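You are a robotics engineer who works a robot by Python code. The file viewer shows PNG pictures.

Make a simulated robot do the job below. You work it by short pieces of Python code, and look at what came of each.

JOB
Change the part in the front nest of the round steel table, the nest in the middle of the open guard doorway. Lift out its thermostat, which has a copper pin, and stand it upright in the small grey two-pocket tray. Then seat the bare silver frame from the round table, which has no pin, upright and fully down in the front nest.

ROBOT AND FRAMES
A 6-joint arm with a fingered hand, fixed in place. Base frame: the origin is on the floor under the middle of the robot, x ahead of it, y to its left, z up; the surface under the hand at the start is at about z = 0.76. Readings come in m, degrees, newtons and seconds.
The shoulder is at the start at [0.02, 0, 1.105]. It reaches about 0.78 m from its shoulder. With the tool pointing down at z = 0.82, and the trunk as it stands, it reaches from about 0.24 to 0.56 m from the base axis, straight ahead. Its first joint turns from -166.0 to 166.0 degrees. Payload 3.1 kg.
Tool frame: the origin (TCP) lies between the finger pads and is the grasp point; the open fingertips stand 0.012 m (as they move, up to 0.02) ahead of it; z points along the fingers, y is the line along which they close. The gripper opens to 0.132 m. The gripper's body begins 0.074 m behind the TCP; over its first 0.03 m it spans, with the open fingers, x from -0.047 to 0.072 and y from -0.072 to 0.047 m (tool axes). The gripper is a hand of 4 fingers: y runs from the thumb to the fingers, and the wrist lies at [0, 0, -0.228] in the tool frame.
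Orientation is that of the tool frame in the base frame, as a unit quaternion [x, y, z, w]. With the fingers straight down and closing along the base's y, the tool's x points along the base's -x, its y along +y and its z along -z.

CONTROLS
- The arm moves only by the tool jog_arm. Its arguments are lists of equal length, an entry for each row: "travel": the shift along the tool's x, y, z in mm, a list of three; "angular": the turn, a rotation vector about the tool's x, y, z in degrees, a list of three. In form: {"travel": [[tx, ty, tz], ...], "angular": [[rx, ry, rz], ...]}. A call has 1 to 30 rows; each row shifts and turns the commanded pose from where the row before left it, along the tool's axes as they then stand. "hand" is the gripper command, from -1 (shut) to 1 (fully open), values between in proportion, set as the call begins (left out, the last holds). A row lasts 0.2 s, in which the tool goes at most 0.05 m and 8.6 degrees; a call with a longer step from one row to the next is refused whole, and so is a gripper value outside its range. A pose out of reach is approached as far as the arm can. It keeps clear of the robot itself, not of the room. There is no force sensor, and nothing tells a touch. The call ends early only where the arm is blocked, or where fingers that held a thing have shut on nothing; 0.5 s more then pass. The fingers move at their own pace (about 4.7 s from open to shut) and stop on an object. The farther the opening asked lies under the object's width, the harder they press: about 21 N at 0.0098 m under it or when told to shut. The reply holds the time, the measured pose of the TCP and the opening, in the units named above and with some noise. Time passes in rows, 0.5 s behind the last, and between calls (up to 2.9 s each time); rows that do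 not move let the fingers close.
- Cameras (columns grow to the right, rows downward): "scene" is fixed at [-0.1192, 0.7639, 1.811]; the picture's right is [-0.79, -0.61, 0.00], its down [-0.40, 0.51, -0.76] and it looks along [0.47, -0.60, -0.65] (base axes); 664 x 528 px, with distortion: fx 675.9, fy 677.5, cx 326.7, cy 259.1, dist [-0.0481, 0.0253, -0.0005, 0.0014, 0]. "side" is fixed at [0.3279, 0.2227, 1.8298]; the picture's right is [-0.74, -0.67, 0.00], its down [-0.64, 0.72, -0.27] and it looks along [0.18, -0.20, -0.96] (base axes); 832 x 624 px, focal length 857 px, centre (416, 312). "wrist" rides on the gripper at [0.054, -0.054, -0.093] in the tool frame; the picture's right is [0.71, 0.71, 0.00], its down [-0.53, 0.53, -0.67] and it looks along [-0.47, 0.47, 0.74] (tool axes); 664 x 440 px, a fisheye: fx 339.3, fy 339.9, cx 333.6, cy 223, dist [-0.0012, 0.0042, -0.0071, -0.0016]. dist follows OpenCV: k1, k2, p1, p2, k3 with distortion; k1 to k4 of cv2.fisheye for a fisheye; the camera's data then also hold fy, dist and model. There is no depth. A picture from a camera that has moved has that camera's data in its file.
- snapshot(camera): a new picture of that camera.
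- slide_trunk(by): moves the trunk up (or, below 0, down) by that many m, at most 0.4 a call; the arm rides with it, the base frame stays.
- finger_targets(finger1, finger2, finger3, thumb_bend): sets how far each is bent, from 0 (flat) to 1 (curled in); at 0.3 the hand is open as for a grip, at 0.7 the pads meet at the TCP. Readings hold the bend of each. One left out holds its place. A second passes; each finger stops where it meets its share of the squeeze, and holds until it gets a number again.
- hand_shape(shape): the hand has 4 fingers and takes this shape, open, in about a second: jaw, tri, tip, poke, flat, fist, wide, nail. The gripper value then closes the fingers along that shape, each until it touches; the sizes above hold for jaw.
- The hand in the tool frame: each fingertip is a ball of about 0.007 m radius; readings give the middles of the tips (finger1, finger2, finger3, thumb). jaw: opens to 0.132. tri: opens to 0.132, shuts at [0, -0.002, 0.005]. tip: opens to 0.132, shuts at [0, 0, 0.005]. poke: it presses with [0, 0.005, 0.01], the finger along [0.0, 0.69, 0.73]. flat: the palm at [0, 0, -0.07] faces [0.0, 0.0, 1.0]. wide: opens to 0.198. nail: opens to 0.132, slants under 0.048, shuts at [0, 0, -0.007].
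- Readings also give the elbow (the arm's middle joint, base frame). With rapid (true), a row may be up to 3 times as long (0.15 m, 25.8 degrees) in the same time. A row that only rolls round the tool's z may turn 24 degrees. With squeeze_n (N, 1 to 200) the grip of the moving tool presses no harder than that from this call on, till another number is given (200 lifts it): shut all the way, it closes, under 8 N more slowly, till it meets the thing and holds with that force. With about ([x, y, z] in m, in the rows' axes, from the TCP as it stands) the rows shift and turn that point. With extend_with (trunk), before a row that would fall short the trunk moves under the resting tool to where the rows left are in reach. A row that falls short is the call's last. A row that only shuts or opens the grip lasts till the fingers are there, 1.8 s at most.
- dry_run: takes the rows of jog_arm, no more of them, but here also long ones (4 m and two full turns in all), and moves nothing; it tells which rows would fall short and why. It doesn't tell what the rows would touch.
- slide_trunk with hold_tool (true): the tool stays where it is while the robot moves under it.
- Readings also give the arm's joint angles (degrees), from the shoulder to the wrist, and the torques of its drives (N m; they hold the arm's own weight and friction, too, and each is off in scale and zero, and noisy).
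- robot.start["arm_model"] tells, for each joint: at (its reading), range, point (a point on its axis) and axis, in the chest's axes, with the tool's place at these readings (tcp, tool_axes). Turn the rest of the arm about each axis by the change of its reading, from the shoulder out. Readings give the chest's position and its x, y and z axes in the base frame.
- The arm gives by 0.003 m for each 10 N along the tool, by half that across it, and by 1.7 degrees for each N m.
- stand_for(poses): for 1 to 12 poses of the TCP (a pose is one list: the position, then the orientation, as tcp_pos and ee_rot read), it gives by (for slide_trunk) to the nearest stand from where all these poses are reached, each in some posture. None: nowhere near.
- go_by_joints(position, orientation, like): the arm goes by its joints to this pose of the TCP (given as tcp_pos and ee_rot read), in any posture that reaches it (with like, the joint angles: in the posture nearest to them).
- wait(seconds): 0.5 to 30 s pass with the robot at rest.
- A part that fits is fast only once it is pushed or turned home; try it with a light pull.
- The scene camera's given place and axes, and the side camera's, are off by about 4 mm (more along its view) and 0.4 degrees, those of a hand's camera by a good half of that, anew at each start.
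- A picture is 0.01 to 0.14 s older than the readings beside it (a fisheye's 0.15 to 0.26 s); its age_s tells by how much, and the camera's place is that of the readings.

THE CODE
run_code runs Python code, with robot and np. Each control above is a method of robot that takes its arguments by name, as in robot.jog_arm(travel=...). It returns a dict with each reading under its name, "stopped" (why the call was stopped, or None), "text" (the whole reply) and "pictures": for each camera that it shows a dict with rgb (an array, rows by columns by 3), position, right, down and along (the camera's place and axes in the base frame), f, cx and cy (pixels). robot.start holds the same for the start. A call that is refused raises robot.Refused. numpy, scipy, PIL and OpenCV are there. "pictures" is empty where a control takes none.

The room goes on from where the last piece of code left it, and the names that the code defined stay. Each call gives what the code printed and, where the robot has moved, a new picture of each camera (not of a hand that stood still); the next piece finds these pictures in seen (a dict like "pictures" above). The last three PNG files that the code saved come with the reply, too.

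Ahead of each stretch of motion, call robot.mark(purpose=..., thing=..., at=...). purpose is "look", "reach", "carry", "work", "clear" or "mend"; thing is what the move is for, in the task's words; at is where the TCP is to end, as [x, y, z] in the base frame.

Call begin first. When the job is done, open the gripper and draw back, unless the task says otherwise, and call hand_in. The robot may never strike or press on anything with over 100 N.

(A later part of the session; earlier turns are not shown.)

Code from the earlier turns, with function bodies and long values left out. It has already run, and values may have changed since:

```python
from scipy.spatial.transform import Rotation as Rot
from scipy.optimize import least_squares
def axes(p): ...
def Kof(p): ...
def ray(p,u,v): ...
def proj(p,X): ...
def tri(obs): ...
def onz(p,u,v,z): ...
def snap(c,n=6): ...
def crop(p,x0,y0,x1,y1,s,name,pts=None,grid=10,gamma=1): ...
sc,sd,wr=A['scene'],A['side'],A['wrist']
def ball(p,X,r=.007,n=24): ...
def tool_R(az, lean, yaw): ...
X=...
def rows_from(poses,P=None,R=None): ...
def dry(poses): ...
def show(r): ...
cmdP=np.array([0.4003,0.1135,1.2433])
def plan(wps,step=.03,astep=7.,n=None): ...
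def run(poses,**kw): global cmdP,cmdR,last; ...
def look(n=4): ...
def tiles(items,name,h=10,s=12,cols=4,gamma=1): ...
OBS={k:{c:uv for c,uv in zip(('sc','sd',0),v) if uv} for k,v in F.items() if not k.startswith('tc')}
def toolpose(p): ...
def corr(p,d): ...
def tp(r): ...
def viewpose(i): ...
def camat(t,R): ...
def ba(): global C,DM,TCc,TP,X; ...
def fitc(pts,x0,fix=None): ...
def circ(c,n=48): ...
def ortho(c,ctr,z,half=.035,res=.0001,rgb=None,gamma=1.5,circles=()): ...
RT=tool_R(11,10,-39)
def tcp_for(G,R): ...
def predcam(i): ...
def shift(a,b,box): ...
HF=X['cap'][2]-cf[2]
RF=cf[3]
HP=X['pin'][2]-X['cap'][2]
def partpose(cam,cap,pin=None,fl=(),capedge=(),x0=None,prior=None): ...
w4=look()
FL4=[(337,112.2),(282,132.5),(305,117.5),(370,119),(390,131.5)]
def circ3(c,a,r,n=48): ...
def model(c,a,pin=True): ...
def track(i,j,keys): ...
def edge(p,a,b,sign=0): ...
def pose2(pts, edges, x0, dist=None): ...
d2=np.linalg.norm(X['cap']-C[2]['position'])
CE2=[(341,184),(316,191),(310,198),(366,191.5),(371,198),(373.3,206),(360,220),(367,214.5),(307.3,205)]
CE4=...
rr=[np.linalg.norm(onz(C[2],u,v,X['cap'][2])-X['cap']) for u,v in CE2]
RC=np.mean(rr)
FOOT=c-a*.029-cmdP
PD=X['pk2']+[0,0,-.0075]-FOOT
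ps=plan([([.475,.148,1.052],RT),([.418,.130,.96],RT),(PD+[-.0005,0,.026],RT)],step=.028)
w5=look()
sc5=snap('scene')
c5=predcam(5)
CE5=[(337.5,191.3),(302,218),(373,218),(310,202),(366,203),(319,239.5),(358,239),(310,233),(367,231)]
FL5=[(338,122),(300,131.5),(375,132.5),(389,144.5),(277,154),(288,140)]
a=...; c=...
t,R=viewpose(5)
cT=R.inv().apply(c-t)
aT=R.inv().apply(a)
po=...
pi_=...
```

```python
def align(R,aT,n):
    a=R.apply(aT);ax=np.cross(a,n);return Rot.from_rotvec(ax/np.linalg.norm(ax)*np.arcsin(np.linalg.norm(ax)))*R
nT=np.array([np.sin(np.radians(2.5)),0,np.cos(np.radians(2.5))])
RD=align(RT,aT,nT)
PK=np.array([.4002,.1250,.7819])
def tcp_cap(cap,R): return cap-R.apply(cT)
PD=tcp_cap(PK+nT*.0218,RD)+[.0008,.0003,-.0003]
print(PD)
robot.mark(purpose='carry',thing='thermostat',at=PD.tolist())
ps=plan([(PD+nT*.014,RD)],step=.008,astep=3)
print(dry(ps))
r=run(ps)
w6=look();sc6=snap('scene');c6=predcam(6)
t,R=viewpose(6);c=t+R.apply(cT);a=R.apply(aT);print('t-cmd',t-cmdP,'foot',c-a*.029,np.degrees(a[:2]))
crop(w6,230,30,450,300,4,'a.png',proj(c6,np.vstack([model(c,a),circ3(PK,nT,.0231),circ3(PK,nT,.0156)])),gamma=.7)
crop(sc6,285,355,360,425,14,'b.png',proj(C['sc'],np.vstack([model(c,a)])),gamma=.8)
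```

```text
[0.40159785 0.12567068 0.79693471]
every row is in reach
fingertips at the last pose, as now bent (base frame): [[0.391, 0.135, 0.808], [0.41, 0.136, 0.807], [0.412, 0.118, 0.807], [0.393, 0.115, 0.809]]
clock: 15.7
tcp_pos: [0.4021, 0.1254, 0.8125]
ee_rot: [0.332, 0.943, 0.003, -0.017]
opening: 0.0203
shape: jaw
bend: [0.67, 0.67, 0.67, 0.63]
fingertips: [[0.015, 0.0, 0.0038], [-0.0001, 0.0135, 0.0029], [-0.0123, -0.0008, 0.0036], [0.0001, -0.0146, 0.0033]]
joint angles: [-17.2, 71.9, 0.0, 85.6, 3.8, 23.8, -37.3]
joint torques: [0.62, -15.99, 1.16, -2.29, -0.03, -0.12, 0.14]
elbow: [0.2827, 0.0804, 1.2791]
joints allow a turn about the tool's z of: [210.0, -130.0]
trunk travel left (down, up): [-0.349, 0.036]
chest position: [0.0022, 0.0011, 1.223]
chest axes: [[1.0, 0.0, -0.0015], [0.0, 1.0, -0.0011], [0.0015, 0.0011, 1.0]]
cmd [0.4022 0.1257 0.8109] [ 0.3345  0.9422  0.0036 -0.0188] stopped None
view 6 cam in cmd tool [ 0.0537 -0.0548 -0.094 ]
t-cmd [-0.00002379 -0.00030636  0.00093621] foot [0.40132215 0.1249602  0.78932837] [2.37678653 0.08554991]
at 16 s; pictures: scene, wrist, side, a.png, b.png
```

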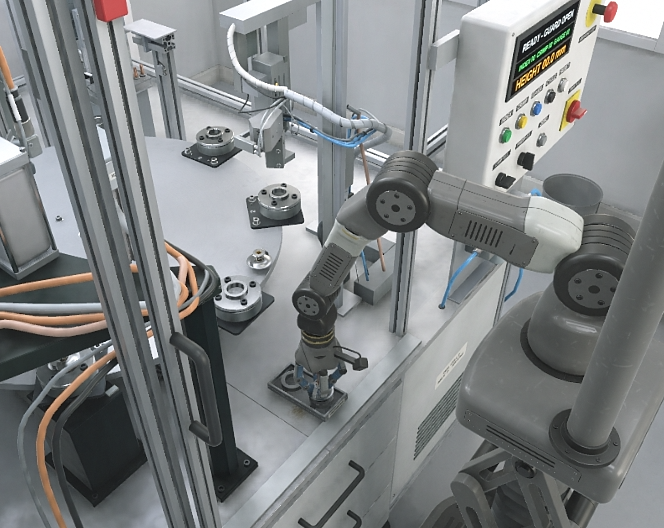

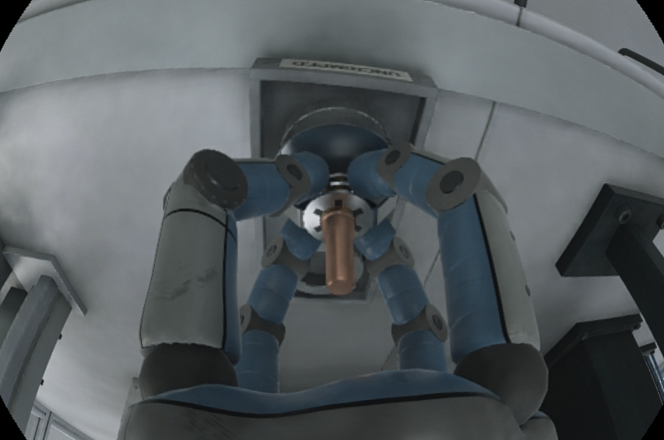

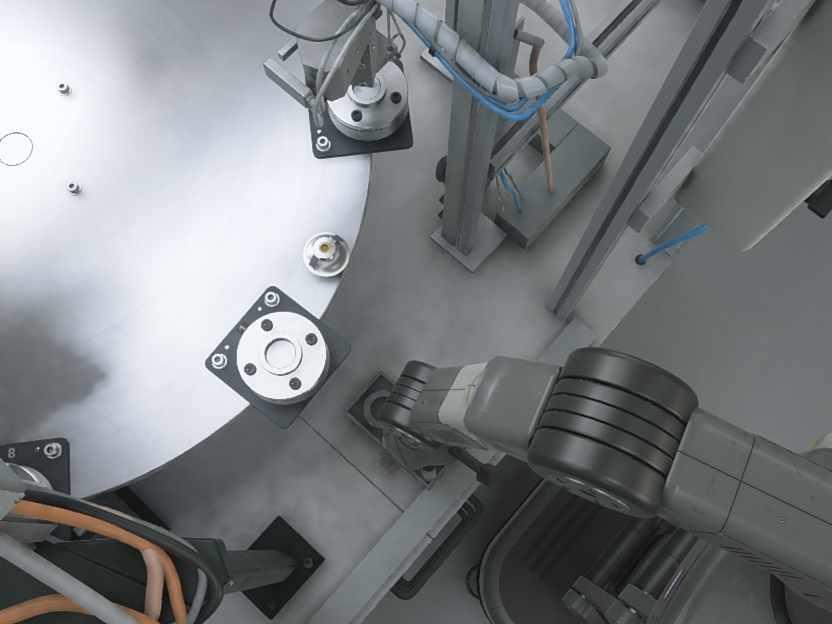

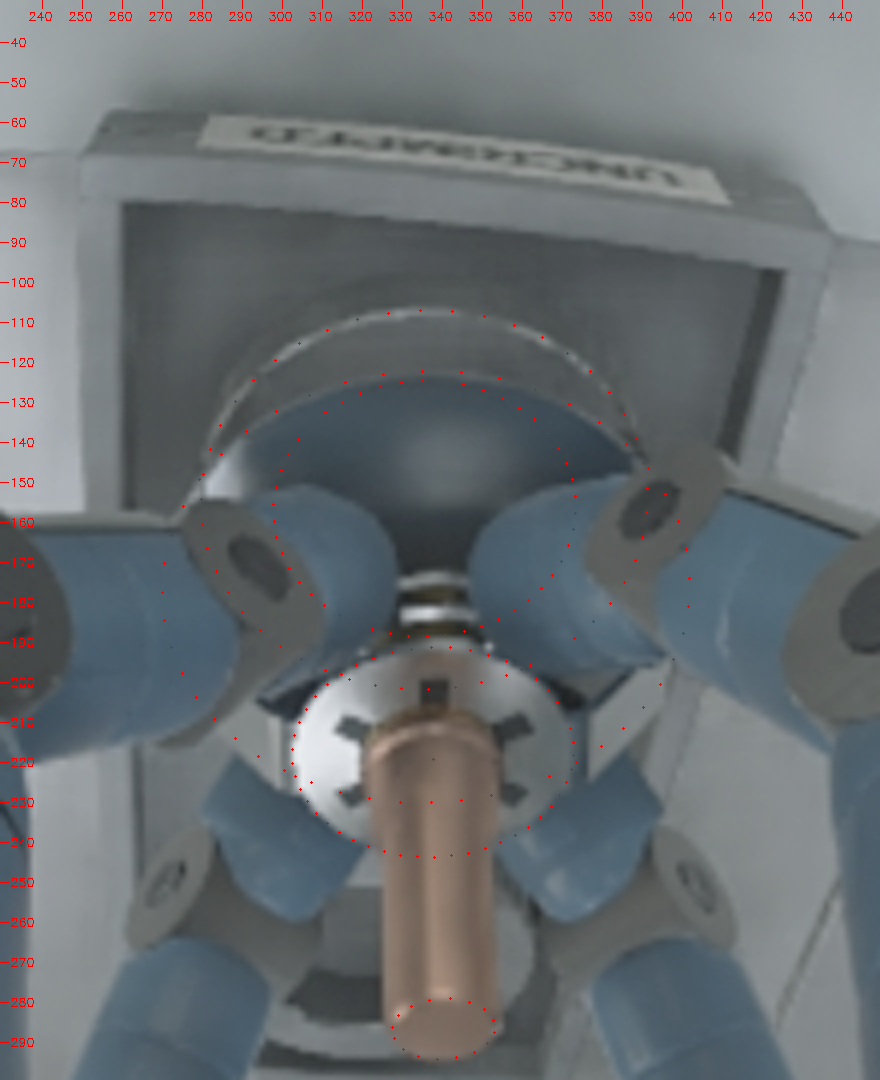

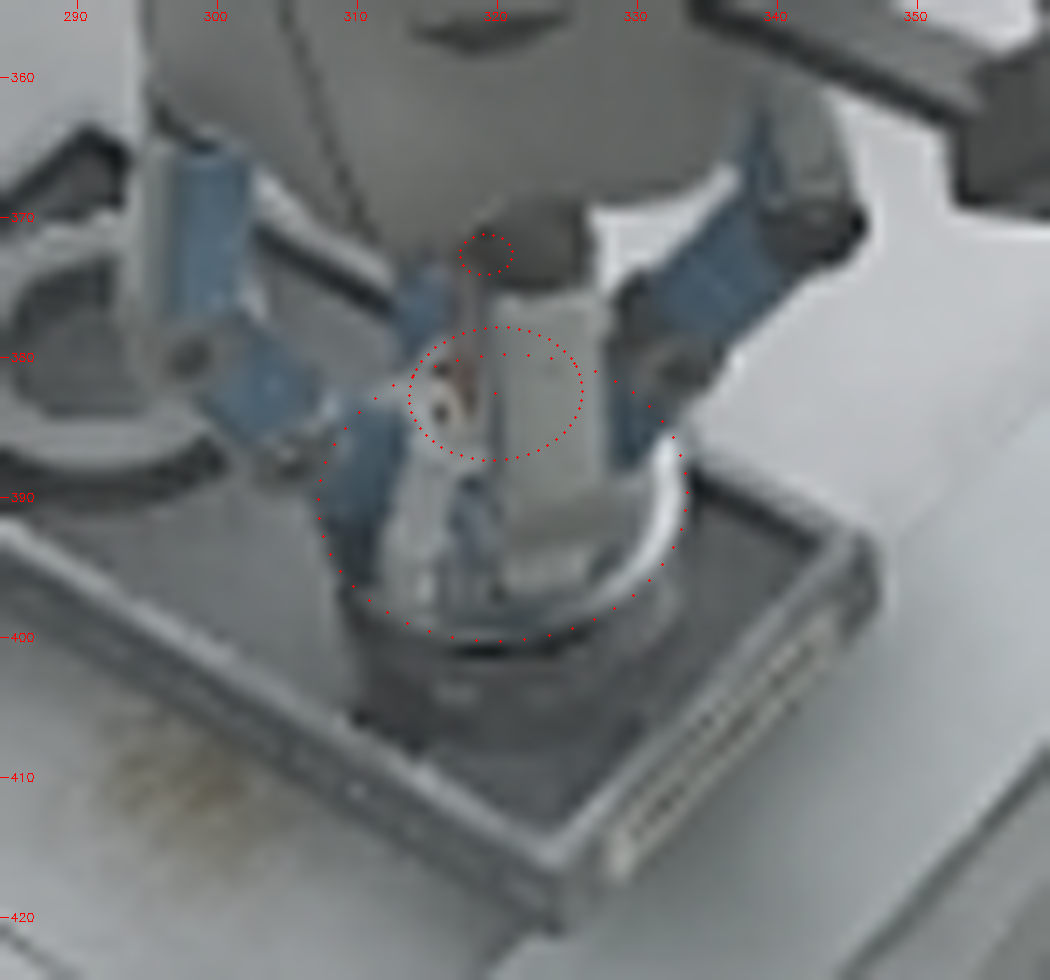

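```python
PD=cmdP-nT*.0152+[-.0006,0,0]
robot.mark(purpose='carry',thing='thermostat',at=PD.tolist())
r=run(plan([(PD,RD)],step=.006))
w7=look();sc7=snap('scene');c7=predcam(7)
t,R=viewpose(7);c=t+R.apply(cT);a=R.apply(aT);print('t-cmd',t-cmdP,'cap',c,'foot',c-a*.029,np.degrees(a[:2]))
crop(w7,230,50,450,300,4,'a.png',proj(c7,np.vstack([model(c,a),circ3(PK-nT*.008,nT,.0231)])),gamma=.7)
crop(sc7,285,355,360,425,14,'b.png',proj(C['sc'],np.vstack([model(c,a)])),gamma=.8)
print('tray shift',shift(sc,sc7,(312,408,348,424)))
```

```text
clock: 17.2
tcp_pos: [0.3994, 0.1255, 0.8]
ee_rot: [0.334, 0.942, 0.002, -0.018]
opening: 0.021
shape: jaw
bend: [0.67, 0.67, 0.67, 0.63]
fingertips: [[0.013, -0.0005, 0.0042], [-0.0001, 0.0135, 0.0029], [-0.0123, -0.0008, 0.0036], [0.0001, -0.0146, 0.0033]]
joint angles: [-17.3, 74.2, 0.0, 84.1, 4.0, 23.1, -37.5]
joint torques: [0.61, -11.5, 1.27, -1.2, -0.05, -0.09, 0.12]
elbow: [0.2817, 0.079, 1.2686]
joints allow a turn about the tool's z of: [210.0, -130.0]
trunk travel left (down, up): [-0.349, 0.036]
chest position: [0.0016, 0.0002, 1.2243]
chest axes: [[1.0, 0.0, -0.0007], [0.0, 1.0, -0.001], [0.0007, 0.001, 1.0]]
cmd [0.4009 0.1257 0.7957] [ 0.3345  0.9422  0.0036 -0.0188] stopped None
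view 7 cam in cmd tool [ 0.0549 -0.0544 -0.0974]
t-cmd [-0.00069475  0.00004689  0.002952  ] cap [0.40059722 0.12535601 0.80513326] foot [0.39936414 0.12531547 0.77615952] [2.43620287 0.08009   ]
tray shift (array([0.61, 0.51]), 0.826)
at 17 s; pictures: scene, wrist, side, a.png, b.png
```

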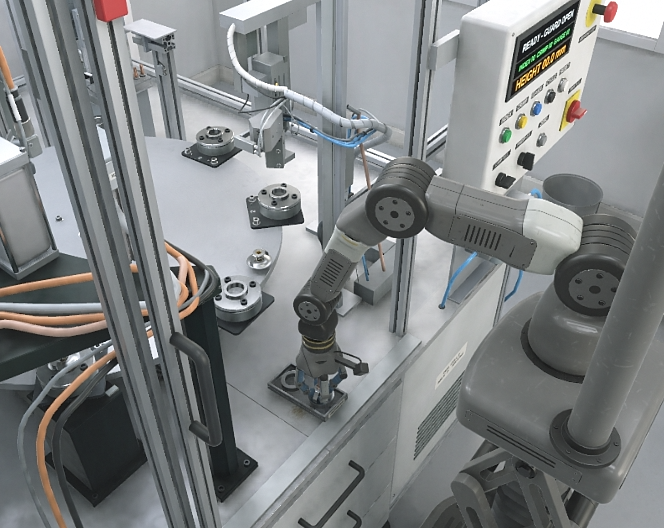

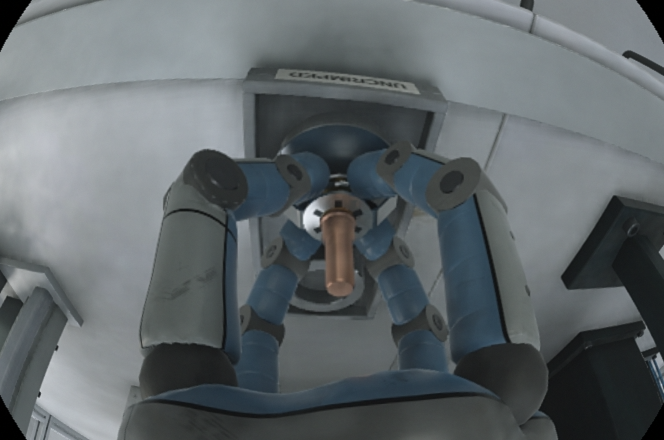

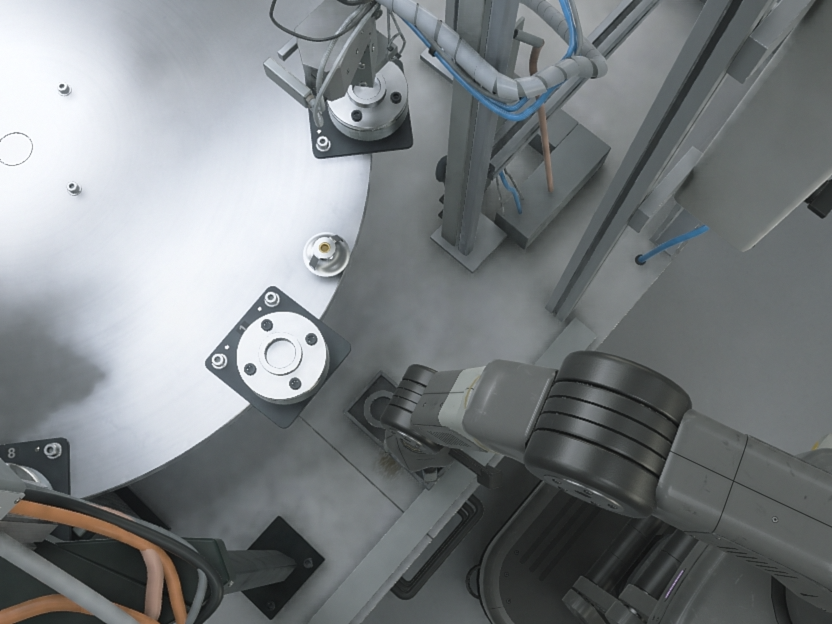

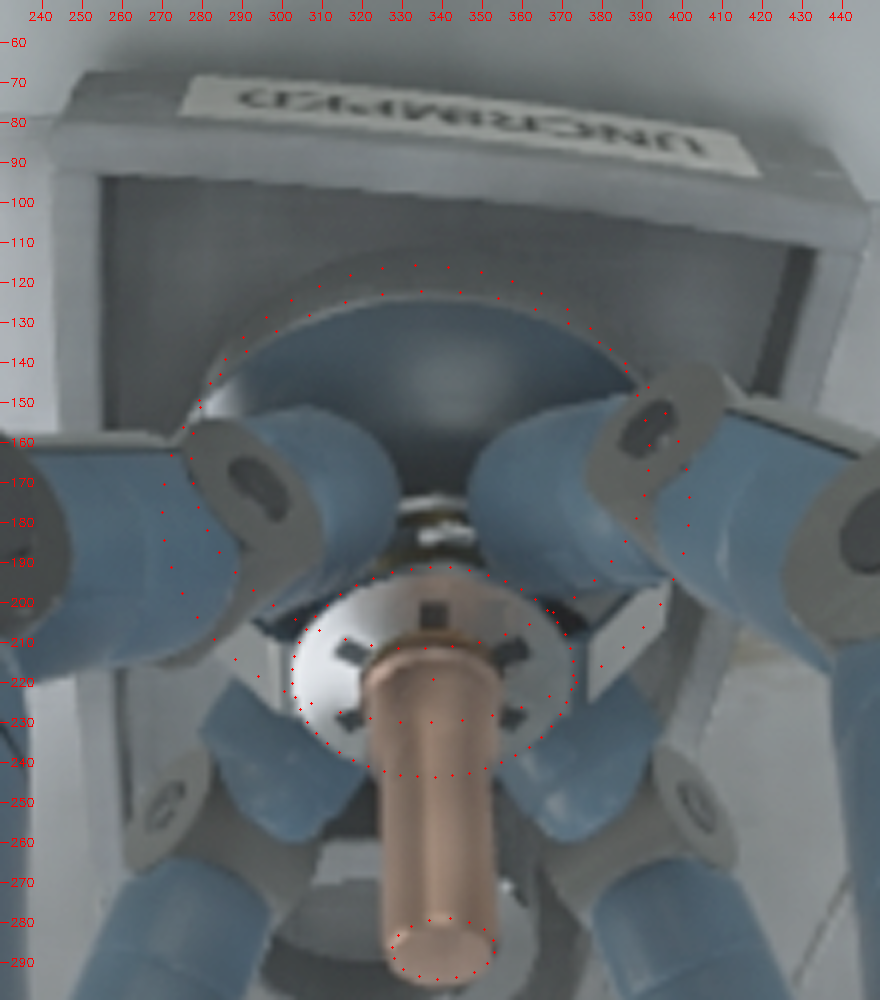

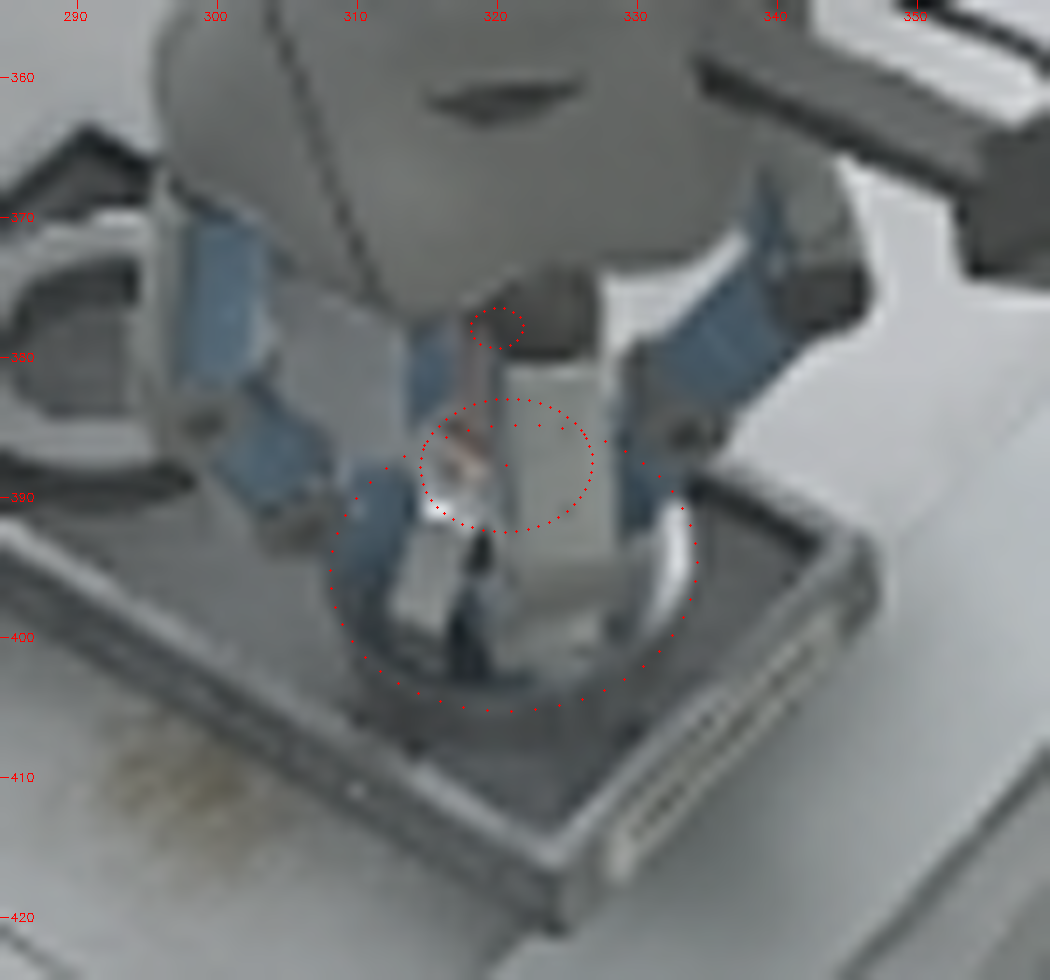

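```python
def enh(p,lo=20,hi=140):
    q=dict(p);q['rgb']=np.clip((p['rgb'].astype(float)-lo)/(hi-lo)*255,0,255).astype(np.uint8);return q
crop(enh(w5),240,15,450,160,5.5,'a.png')
crop(enh(w6),240,50,450,310,4.5,'b.png')
crop(enh(w7),240,60,450,325,4.5,'c.png')
```

```text
at 17 s; pictures: a.png, b.png, c.png
```

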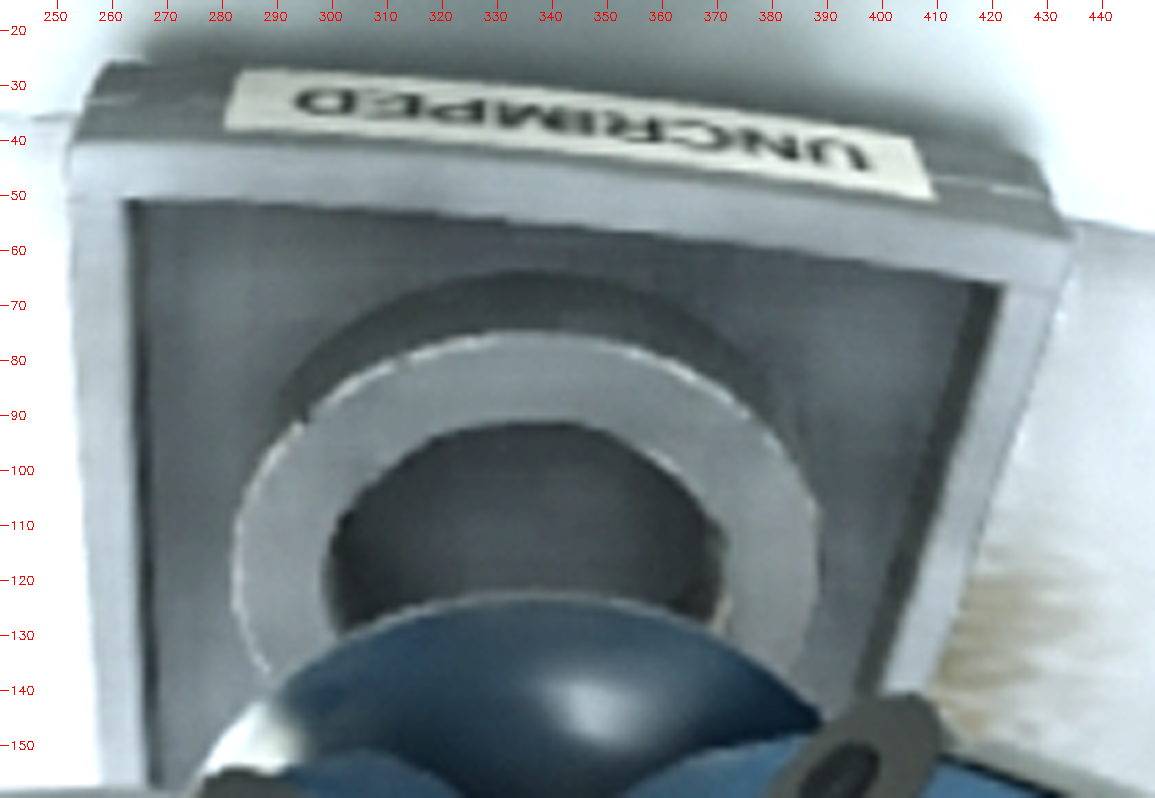

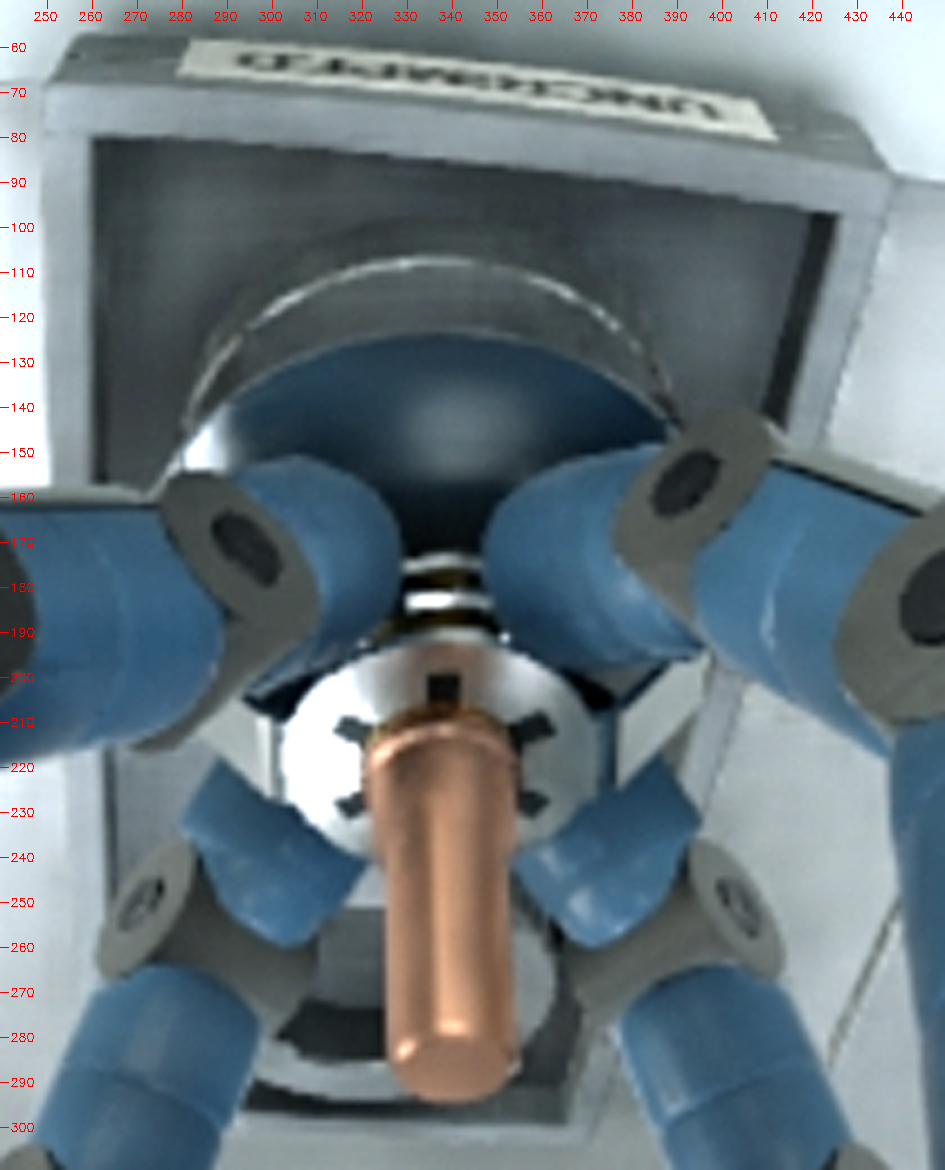

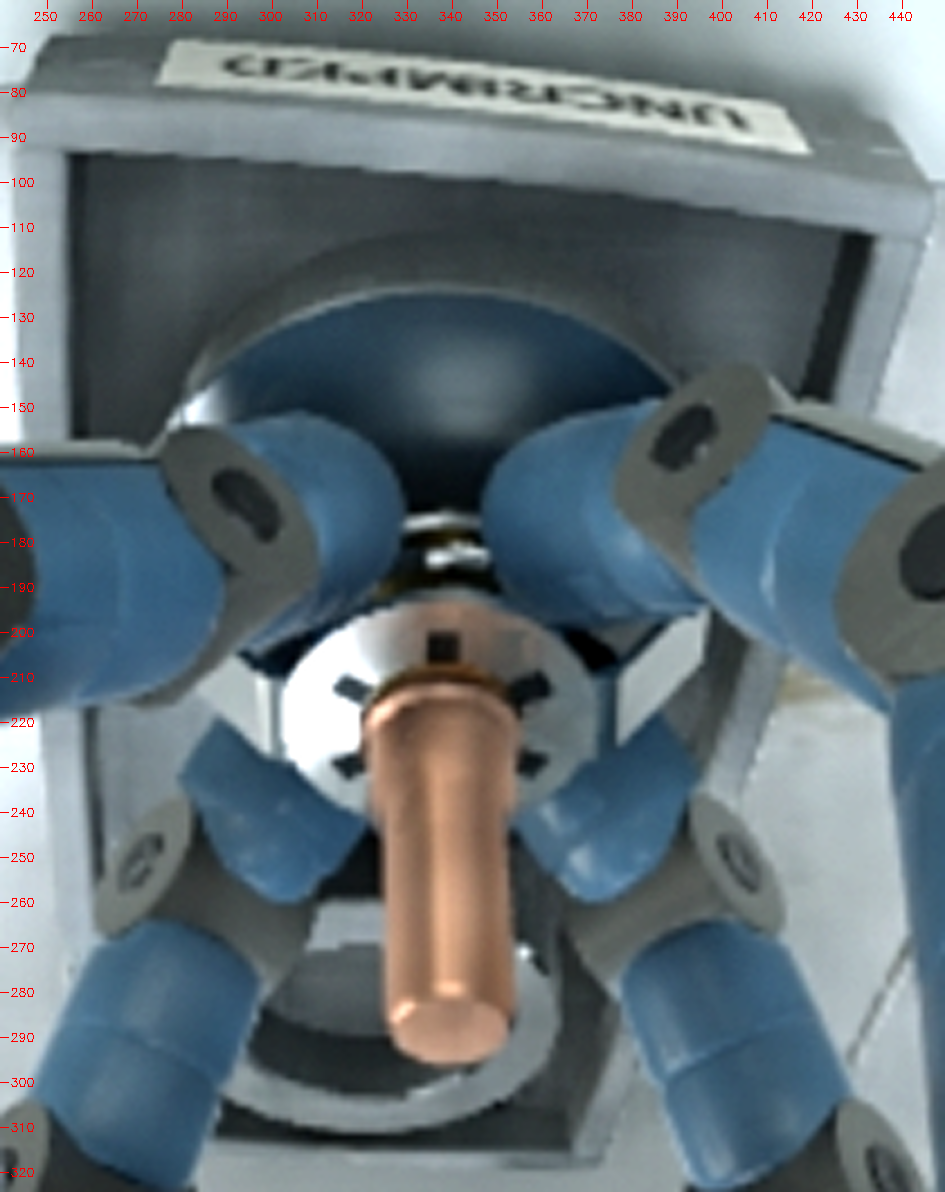

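```python
sd7=snap('side')
crop(w4,40,70,260,200,5,'a.png')
crop(sc7,210,235,290,325,12,'b.png')
crop(sd7,230,215,380,405,6,'c.png',gamma=2)
```

```text
at 17 s; pictures: a.png, b.png, c.png
```

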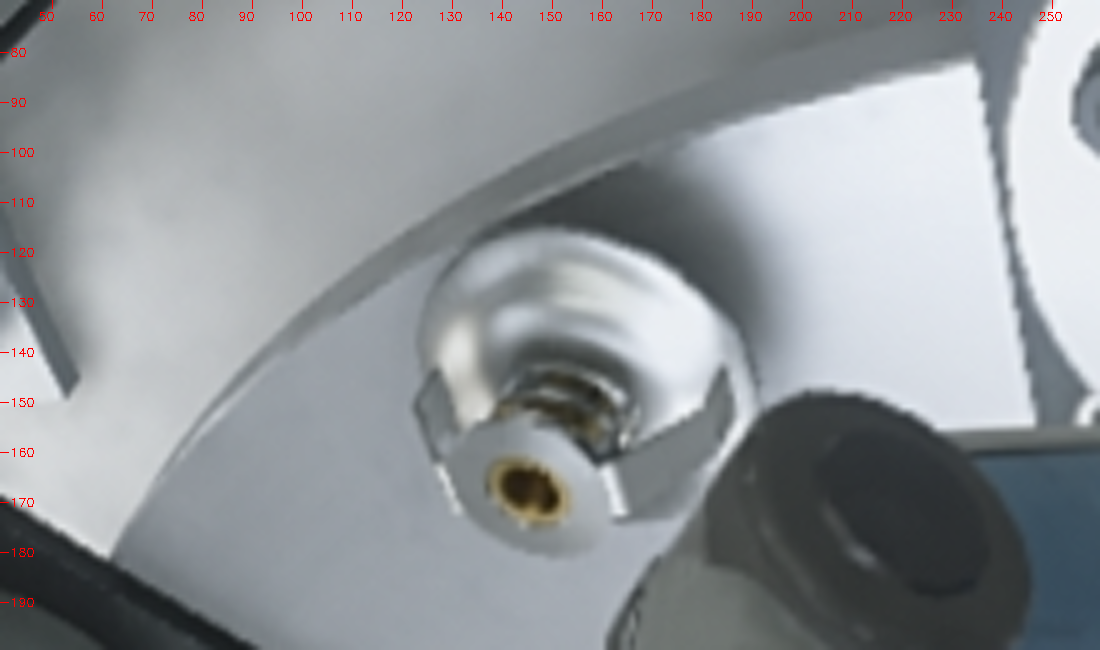

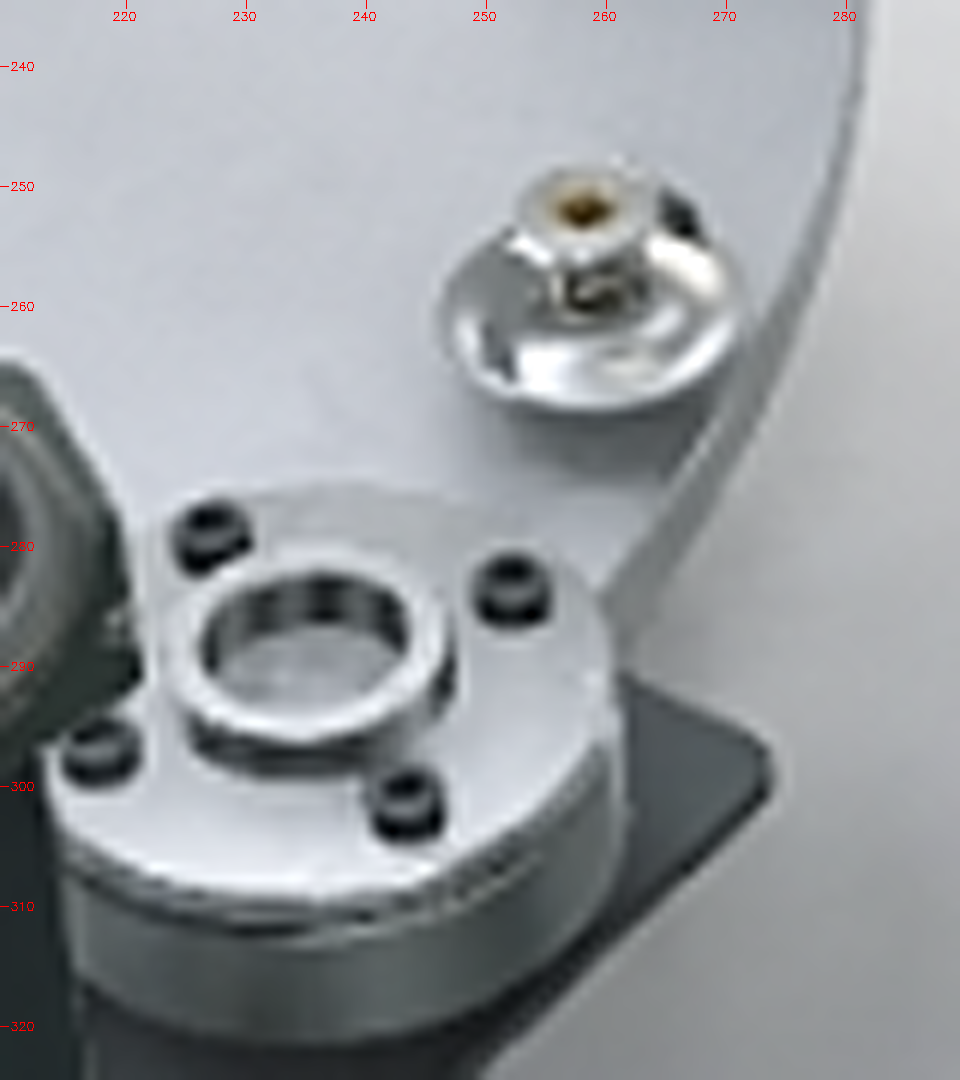

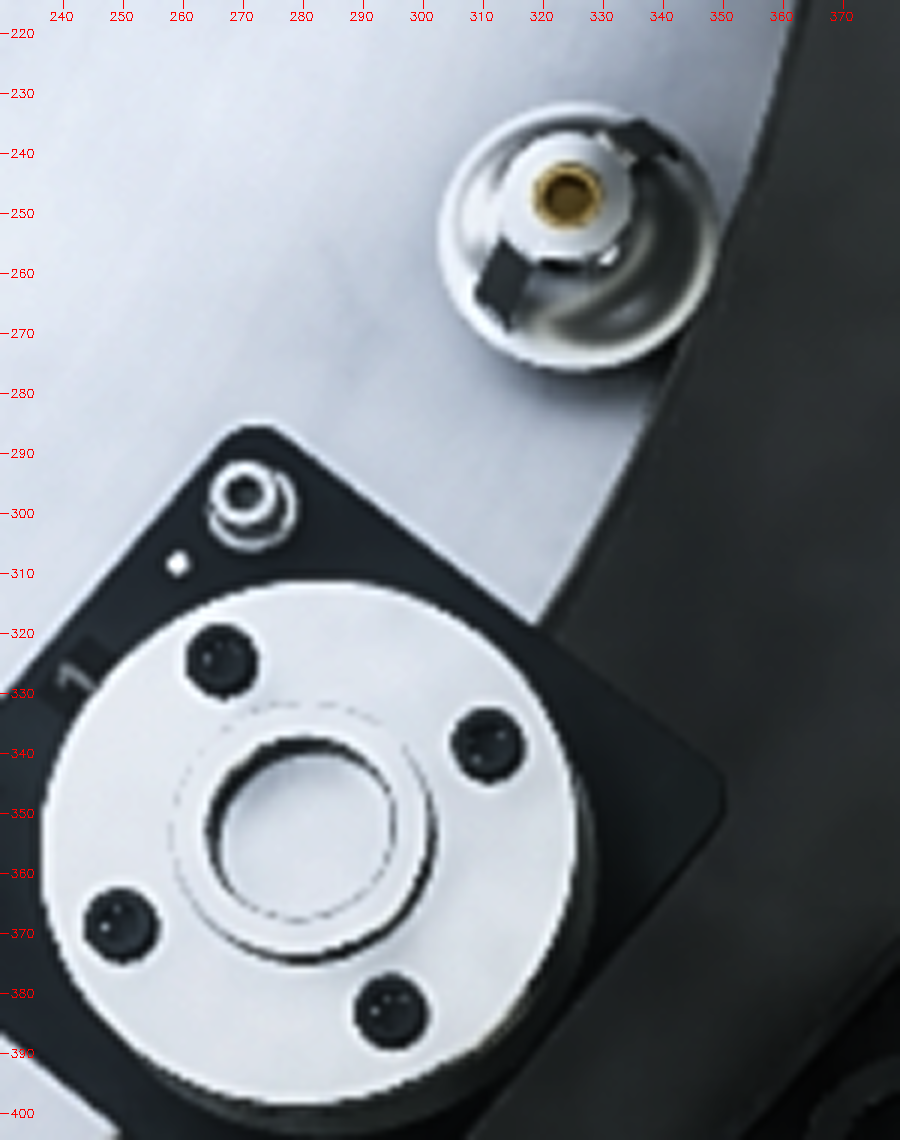

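```python
OBS['tL']={5:(262.2,50.8),6:(259.7,80),7:(254.2,93.2),'sd':(461.3,445)}
OBS['tR']={5:(422.2,66.2),6:(425.8,97.3),7:(434,112),'sd':(427.6,484),0:(368,24)}
OBS['lL']={5:(280,38),6:(278.7,66.4),7:(274,78.2)}
OBS['lR']={5:(410,50.8),6:(412.8,80.7),7:(420.3,93.8)}
OBS['fR']={6:(365,299),7:(366.5,315.3),'sd':(347.3,411),0:(309.3,77)}
OBS['s4']['sc']=(227,278.3)
ba()
print('table');tb=fitc({4:[(234,82),(200,90),(168,101.5),(140,113),(120,124.5),(100,138),(80,157)],'sd':[(361.5,220),(356,240),(337.5,283),(319.3,318),(370,155),(250,403),(130,484)],'sc':[(260.5,283),(270,268),(277,252),(280.5,236)],0:[(245,134),(212,119.5),(180,109)]},[.95,.2,.96,.4])
print('nest floor');nf=fitc({'sc':[(235.5,286.4),(229,289.5),(242,288.3)],'sd':[(266.3,355),(281,339.7),(271,344)]},[.5524,.1715,1,.015],fix=[.5524,.1715])
print('nest bore');bore=fitc({'sd':[(263.7,353),(295.3,352),(280,337.2),(279,367.8)],4:[(302.8,112),(369.8,113),(336,93.7),(318,98),(356,99),(308,103.5),(365,105)],'sc':[(226.3,288),(243.7,287),(235,293.5),(235,282)]},[.553,.171,1.008,.0145])
def fit3(pts,x0,n):
    def res(x):
        o=[]
        for c_,L in pts.items():
            for u,v in L:
                o0,d=ray(C[c_],u,v);q=o0+d*((x[:3]-o0)@n)/(d@n);o.append((np.linalg.norm(q-x[:3])-x[3])*1000*(.4 if c_ in('sc','sd',0) else 1))
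        return o
    s=least_squares(res,x0,x_scale=1e-3);print(s.x.round(4),np.sqrt(np.mean(s.fun**2)).round(2));return s.x
po=fit3({6:[(337,107.3),(300,118.5),(285,135),(373,118),(387,136)],5:[(281.7,118),(388.3,116),(337,74.7),(295,90.5),(376,90),(311,79.7),(360,79.5),(287,135),(385,133)],'sd':[(406.7,447),(444.4,447),(425.5,428),(425.5,466.2)],0:[(325.6,23.4),(355.4,23.4),(340.3,9.5),(340.3,37.5)],'sc':[(308.8,396),(333.3,395),(321.5,386.3),(320.5,404.8)]},[.4,.124,.78,.022],nT)
for i,uv in((5,(338,63.5)),(7,(337,109.5))):
    o0,d=ray(C[i],*uv);print('ring foot',i,[(h,round(np.linalg.norm(o0+d*((po[:3]-nT*h/1e3-o0)@nT)/(d@nT)-(po[:3]-nT*h/1e3)),4)) for h in(6,8,10,12)])
CE7=[(337.5,192.5),(302,219.5),(373,219.5),(310,203),(366,204),(319,240.5),(358,240),(310,234),(367,232)]
c,a=pose2([(C[7],0,(337.6,221),.7),(C[7],HP,(339.7,288.5),.5)],[(C[7],-HF,RF,[(338,123),(300,132.5),(375,133.5),(389,145),(277,155),(288,141)],.0003),(C[7],0,RC,CE7,.0003)],cmdP,(C[7],d2/1.105))
print('cap - ring centre',c-po[:3])
```

```text
[[-4.28 -1.47  7.42  0.23 -0.01  0.27]
 [ 2.55 -2.3  -0.44 -0.14 -0.1   0.21]
 [-1.79  0.19  3.49 -0.07  0.07 -0.12]
 [ 1.11  0.17  0.29 -0.06 -0.01 -0.05]
 [ 0.22  0.82 -0.22 -0.01 -0.    0.05]
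 [-0.81 -0.15  0.7   0.01 -0.02  0.02]
 [-0.77 -0.36  0.24  0.02 -0.01 -0.02]
 [-0.28 -0.04 -0.97  0.02 -0.01  0.03]
 [ 0.35 -0.08 -0.35  0.01 -0.01 -0.02]
 [-0.3   0.17 -0.41  0.    0.03 -0.02]
 [ 0.46 -0.31  0.62 -0.01 -0.02  0.04]] mount sd [0.31 0.35 0.58 0.09 0.09 0.08]
tipres [-0.4  0.5  0.1 -0.5  0.3 -0.2 -0.4  0.7 -0.7  1.  -0.3 -0.3  0.1 -0.4  0.4  1.3  0.   0.9  0.2  0.2 -0.2  0.1 -0.   1.6 -0.1 -0.4  0.  -0.1  0.5 -0.  -0.7
 -1.3  0.9 -0.6  1.3  0.8 -0.4  0.1 -0.   1.3 -1.1  2.7 -2.   2.1]
view 0 true-cmd mm [ 0.9  1.1 -0.6]
view 1 true-cmd mm [0.  0.3 0.1]
view 2 true-cmd mm [-1.8 -0.3  1.5]
view 3 true-cmd mm [-1.3 -0.9  0.9]
view 4 true-cmd mm [-1.3 -0.3 -0.6]
view 5 true-cmd mm [-0.5 -0.5  0. ]
view 6 true-cmd mm [-0.3 -0.1  0.5]
view 7 true-cmd mm [-0.2 -0.3  3.6]
pin [0.5523 0.1716 1.0579] [0.6 0.3 0.6] {'sc': 0.1, 'sd': 0.2, 0: 0.2, 1: 0.2, 2: 0.2}
ftop [0.6004 0.0596 0.9923] [0.7 0.5 0.8] {'sc': 0.2, 'sd': 0.1, 0: 0.5, 1: 0.3, 3: 0.2, 4: 0.2}
s1 [0.5401 0.1406 1.0057] [0.5 0.3 0.7] {'sc': 0.1, 'sd': 0.1, 0: 0.5, 1: 0.2, 3: 0.1, 4: 0.2}
s2 [0.5212 0.1835 1.0056] [0.5 0.3 0.7] {'sc': 0.2, 'sd': 0.3, 0: 0.5, 1: 0.1, 2: 0.1, 3: 0.0, 4: 0.2}
s3 [0.564  0.2027 1.0057] [0.6 0.4 0.7] {'sc': 0.3, 'sd': 0.2, 0: 1.1, 1: 0.3, 2: 0.4}
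s4 [0.5833 0.1591 1.0056] [0.6 0.4 0.7] {'sd': 0.5, 0: 0.3, 1: 0.4, 'sc': 0.4}
pk1 [0.4716 0.125  0.7795] [0.8 0.6 1.9] {'sc': 0.1, 0: 0.3, 'sd': 0.2}
pk2 [0.3997 0.1251 0.783 ] [0.7 0.5 1.9] {'sc': 0.1, 'sd': 0.1, 0: 0.1}
b1 [0.6099 0.1336 0.9759] [0.7 0.4 0.8] {'sd': 0.2, 0: 0.3, 1: 0.2, 2: 0.3}
n2c [ 0.6879 -0.1016  1.0069] [0.9 0.9 0.8] {'sc': 0.0, 'sd': 0.2, 0: 0.2, 2: 0.3, 3: 0.2, 4: 0.9}
n2b [ 0.6921 -0.032   0.9757] [0.9 0.8 0.8] {'sc': 0.2, 'sd': 0.1, 0: 0.3, 2: 0.3, 3: 0.1, 4: 0.1}
n2s [ 0.673  -0.0694  1.0057] [0.8 0.8 0.7] {'sc': 0.1, 'sd': 0.1, 0: 0.7, 2: 0.2, 3: 0.0, 4: 0.7}
b2 [0.6046 0.217  0.9759] [0.7 0.4 0.8] {'sd': 0.2, 0: 0.1, 1: 0.2}
b8 [0.6638 0.3925 0.9758] [0.9 0.8 0.8] {'sd': 0.2, 0: 1.4, 1: 0.3, 2: 0.2, 3: 0.2, 4: 0.3}
cap [0.5525 0.1718 1.0305] [0.6 0.3 0.7] {'sd': 0.2, 1: 0.4, 2: 0.3, 'sc': 0.3}
tL [0.3685 0.0936 0.7813] [0.7 0.5 1.8] {5: 0.2, 6: 0.2, 7: 0.2, 'sd': 0.6}
tR [0.3687 0.1565 0.7814] [0.6 0.5 1.3] {5: 0.3, 6: 0.1, 7: 0.3, 'sd': 0.1, 0: 0.8}
lL [0.3628 0.1003 0.7816] [0.8 0.5 2.3] {5: 0.0, 6: 0.2, 7: 0.2}
lR [0.3632 0.1504 0.7802] [0.8 0.7 2.2] {5: 0.1, 6: 0.1, 7: 0.0}
fR [0.5022 0.1557 0.7738] [0.8 0.4 0.9] {6: 0.2, 7: 0.2, 'sd': 0.1, 0: 0.1}
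table
[0.9585 0.2034 0.9597 0.4079] rms 0.44
nest floor
[0.5524 0.1715 0.9976 0.0153] rms 0.22
nest bore
[0.5523 0.1716 1.0088 0.0156] rms 0.25
[0.3995 0.1251 0.7826 0.0232] 0.16
ring foot 5 [(6, np.float64(0.0254)), (8, np.float64(0.0244)), (10, np.float64(0.0233)), (12, np.float64(0.0223))]
ring foot 7 [(6, np.float64(0.0255)), (8, np.float64(0.0247)), (10, np.float64(0.0238)), (12, np.float64(0.0229))]
cap [0.4011 0.125  0.8063] tilt toward x,y [ 2.5 -0.3] foot [0.3999 0.1252 0.7773] res [ 0.1 -0.6 -0.1 -0.   0.3  0.1 -0.4 -0.7 -0.4  0.   0.2  0.6  0.3  0.  -0.8 -0.9  0.3 -1.2 -0.6  1.6]
cap - ring centre [ 0.00160025 -0.00008153  0.0236956 ]
at 17 s; pictures: none, as the robot has not moved
```

```python
crop(sc7,210,0,410,190,5.5,'a.png')
crop(sd7,250,0,620,150,3.4,'b.png',grid=20)
```

```text
at 17 s; pictures: a.png, b.png
```

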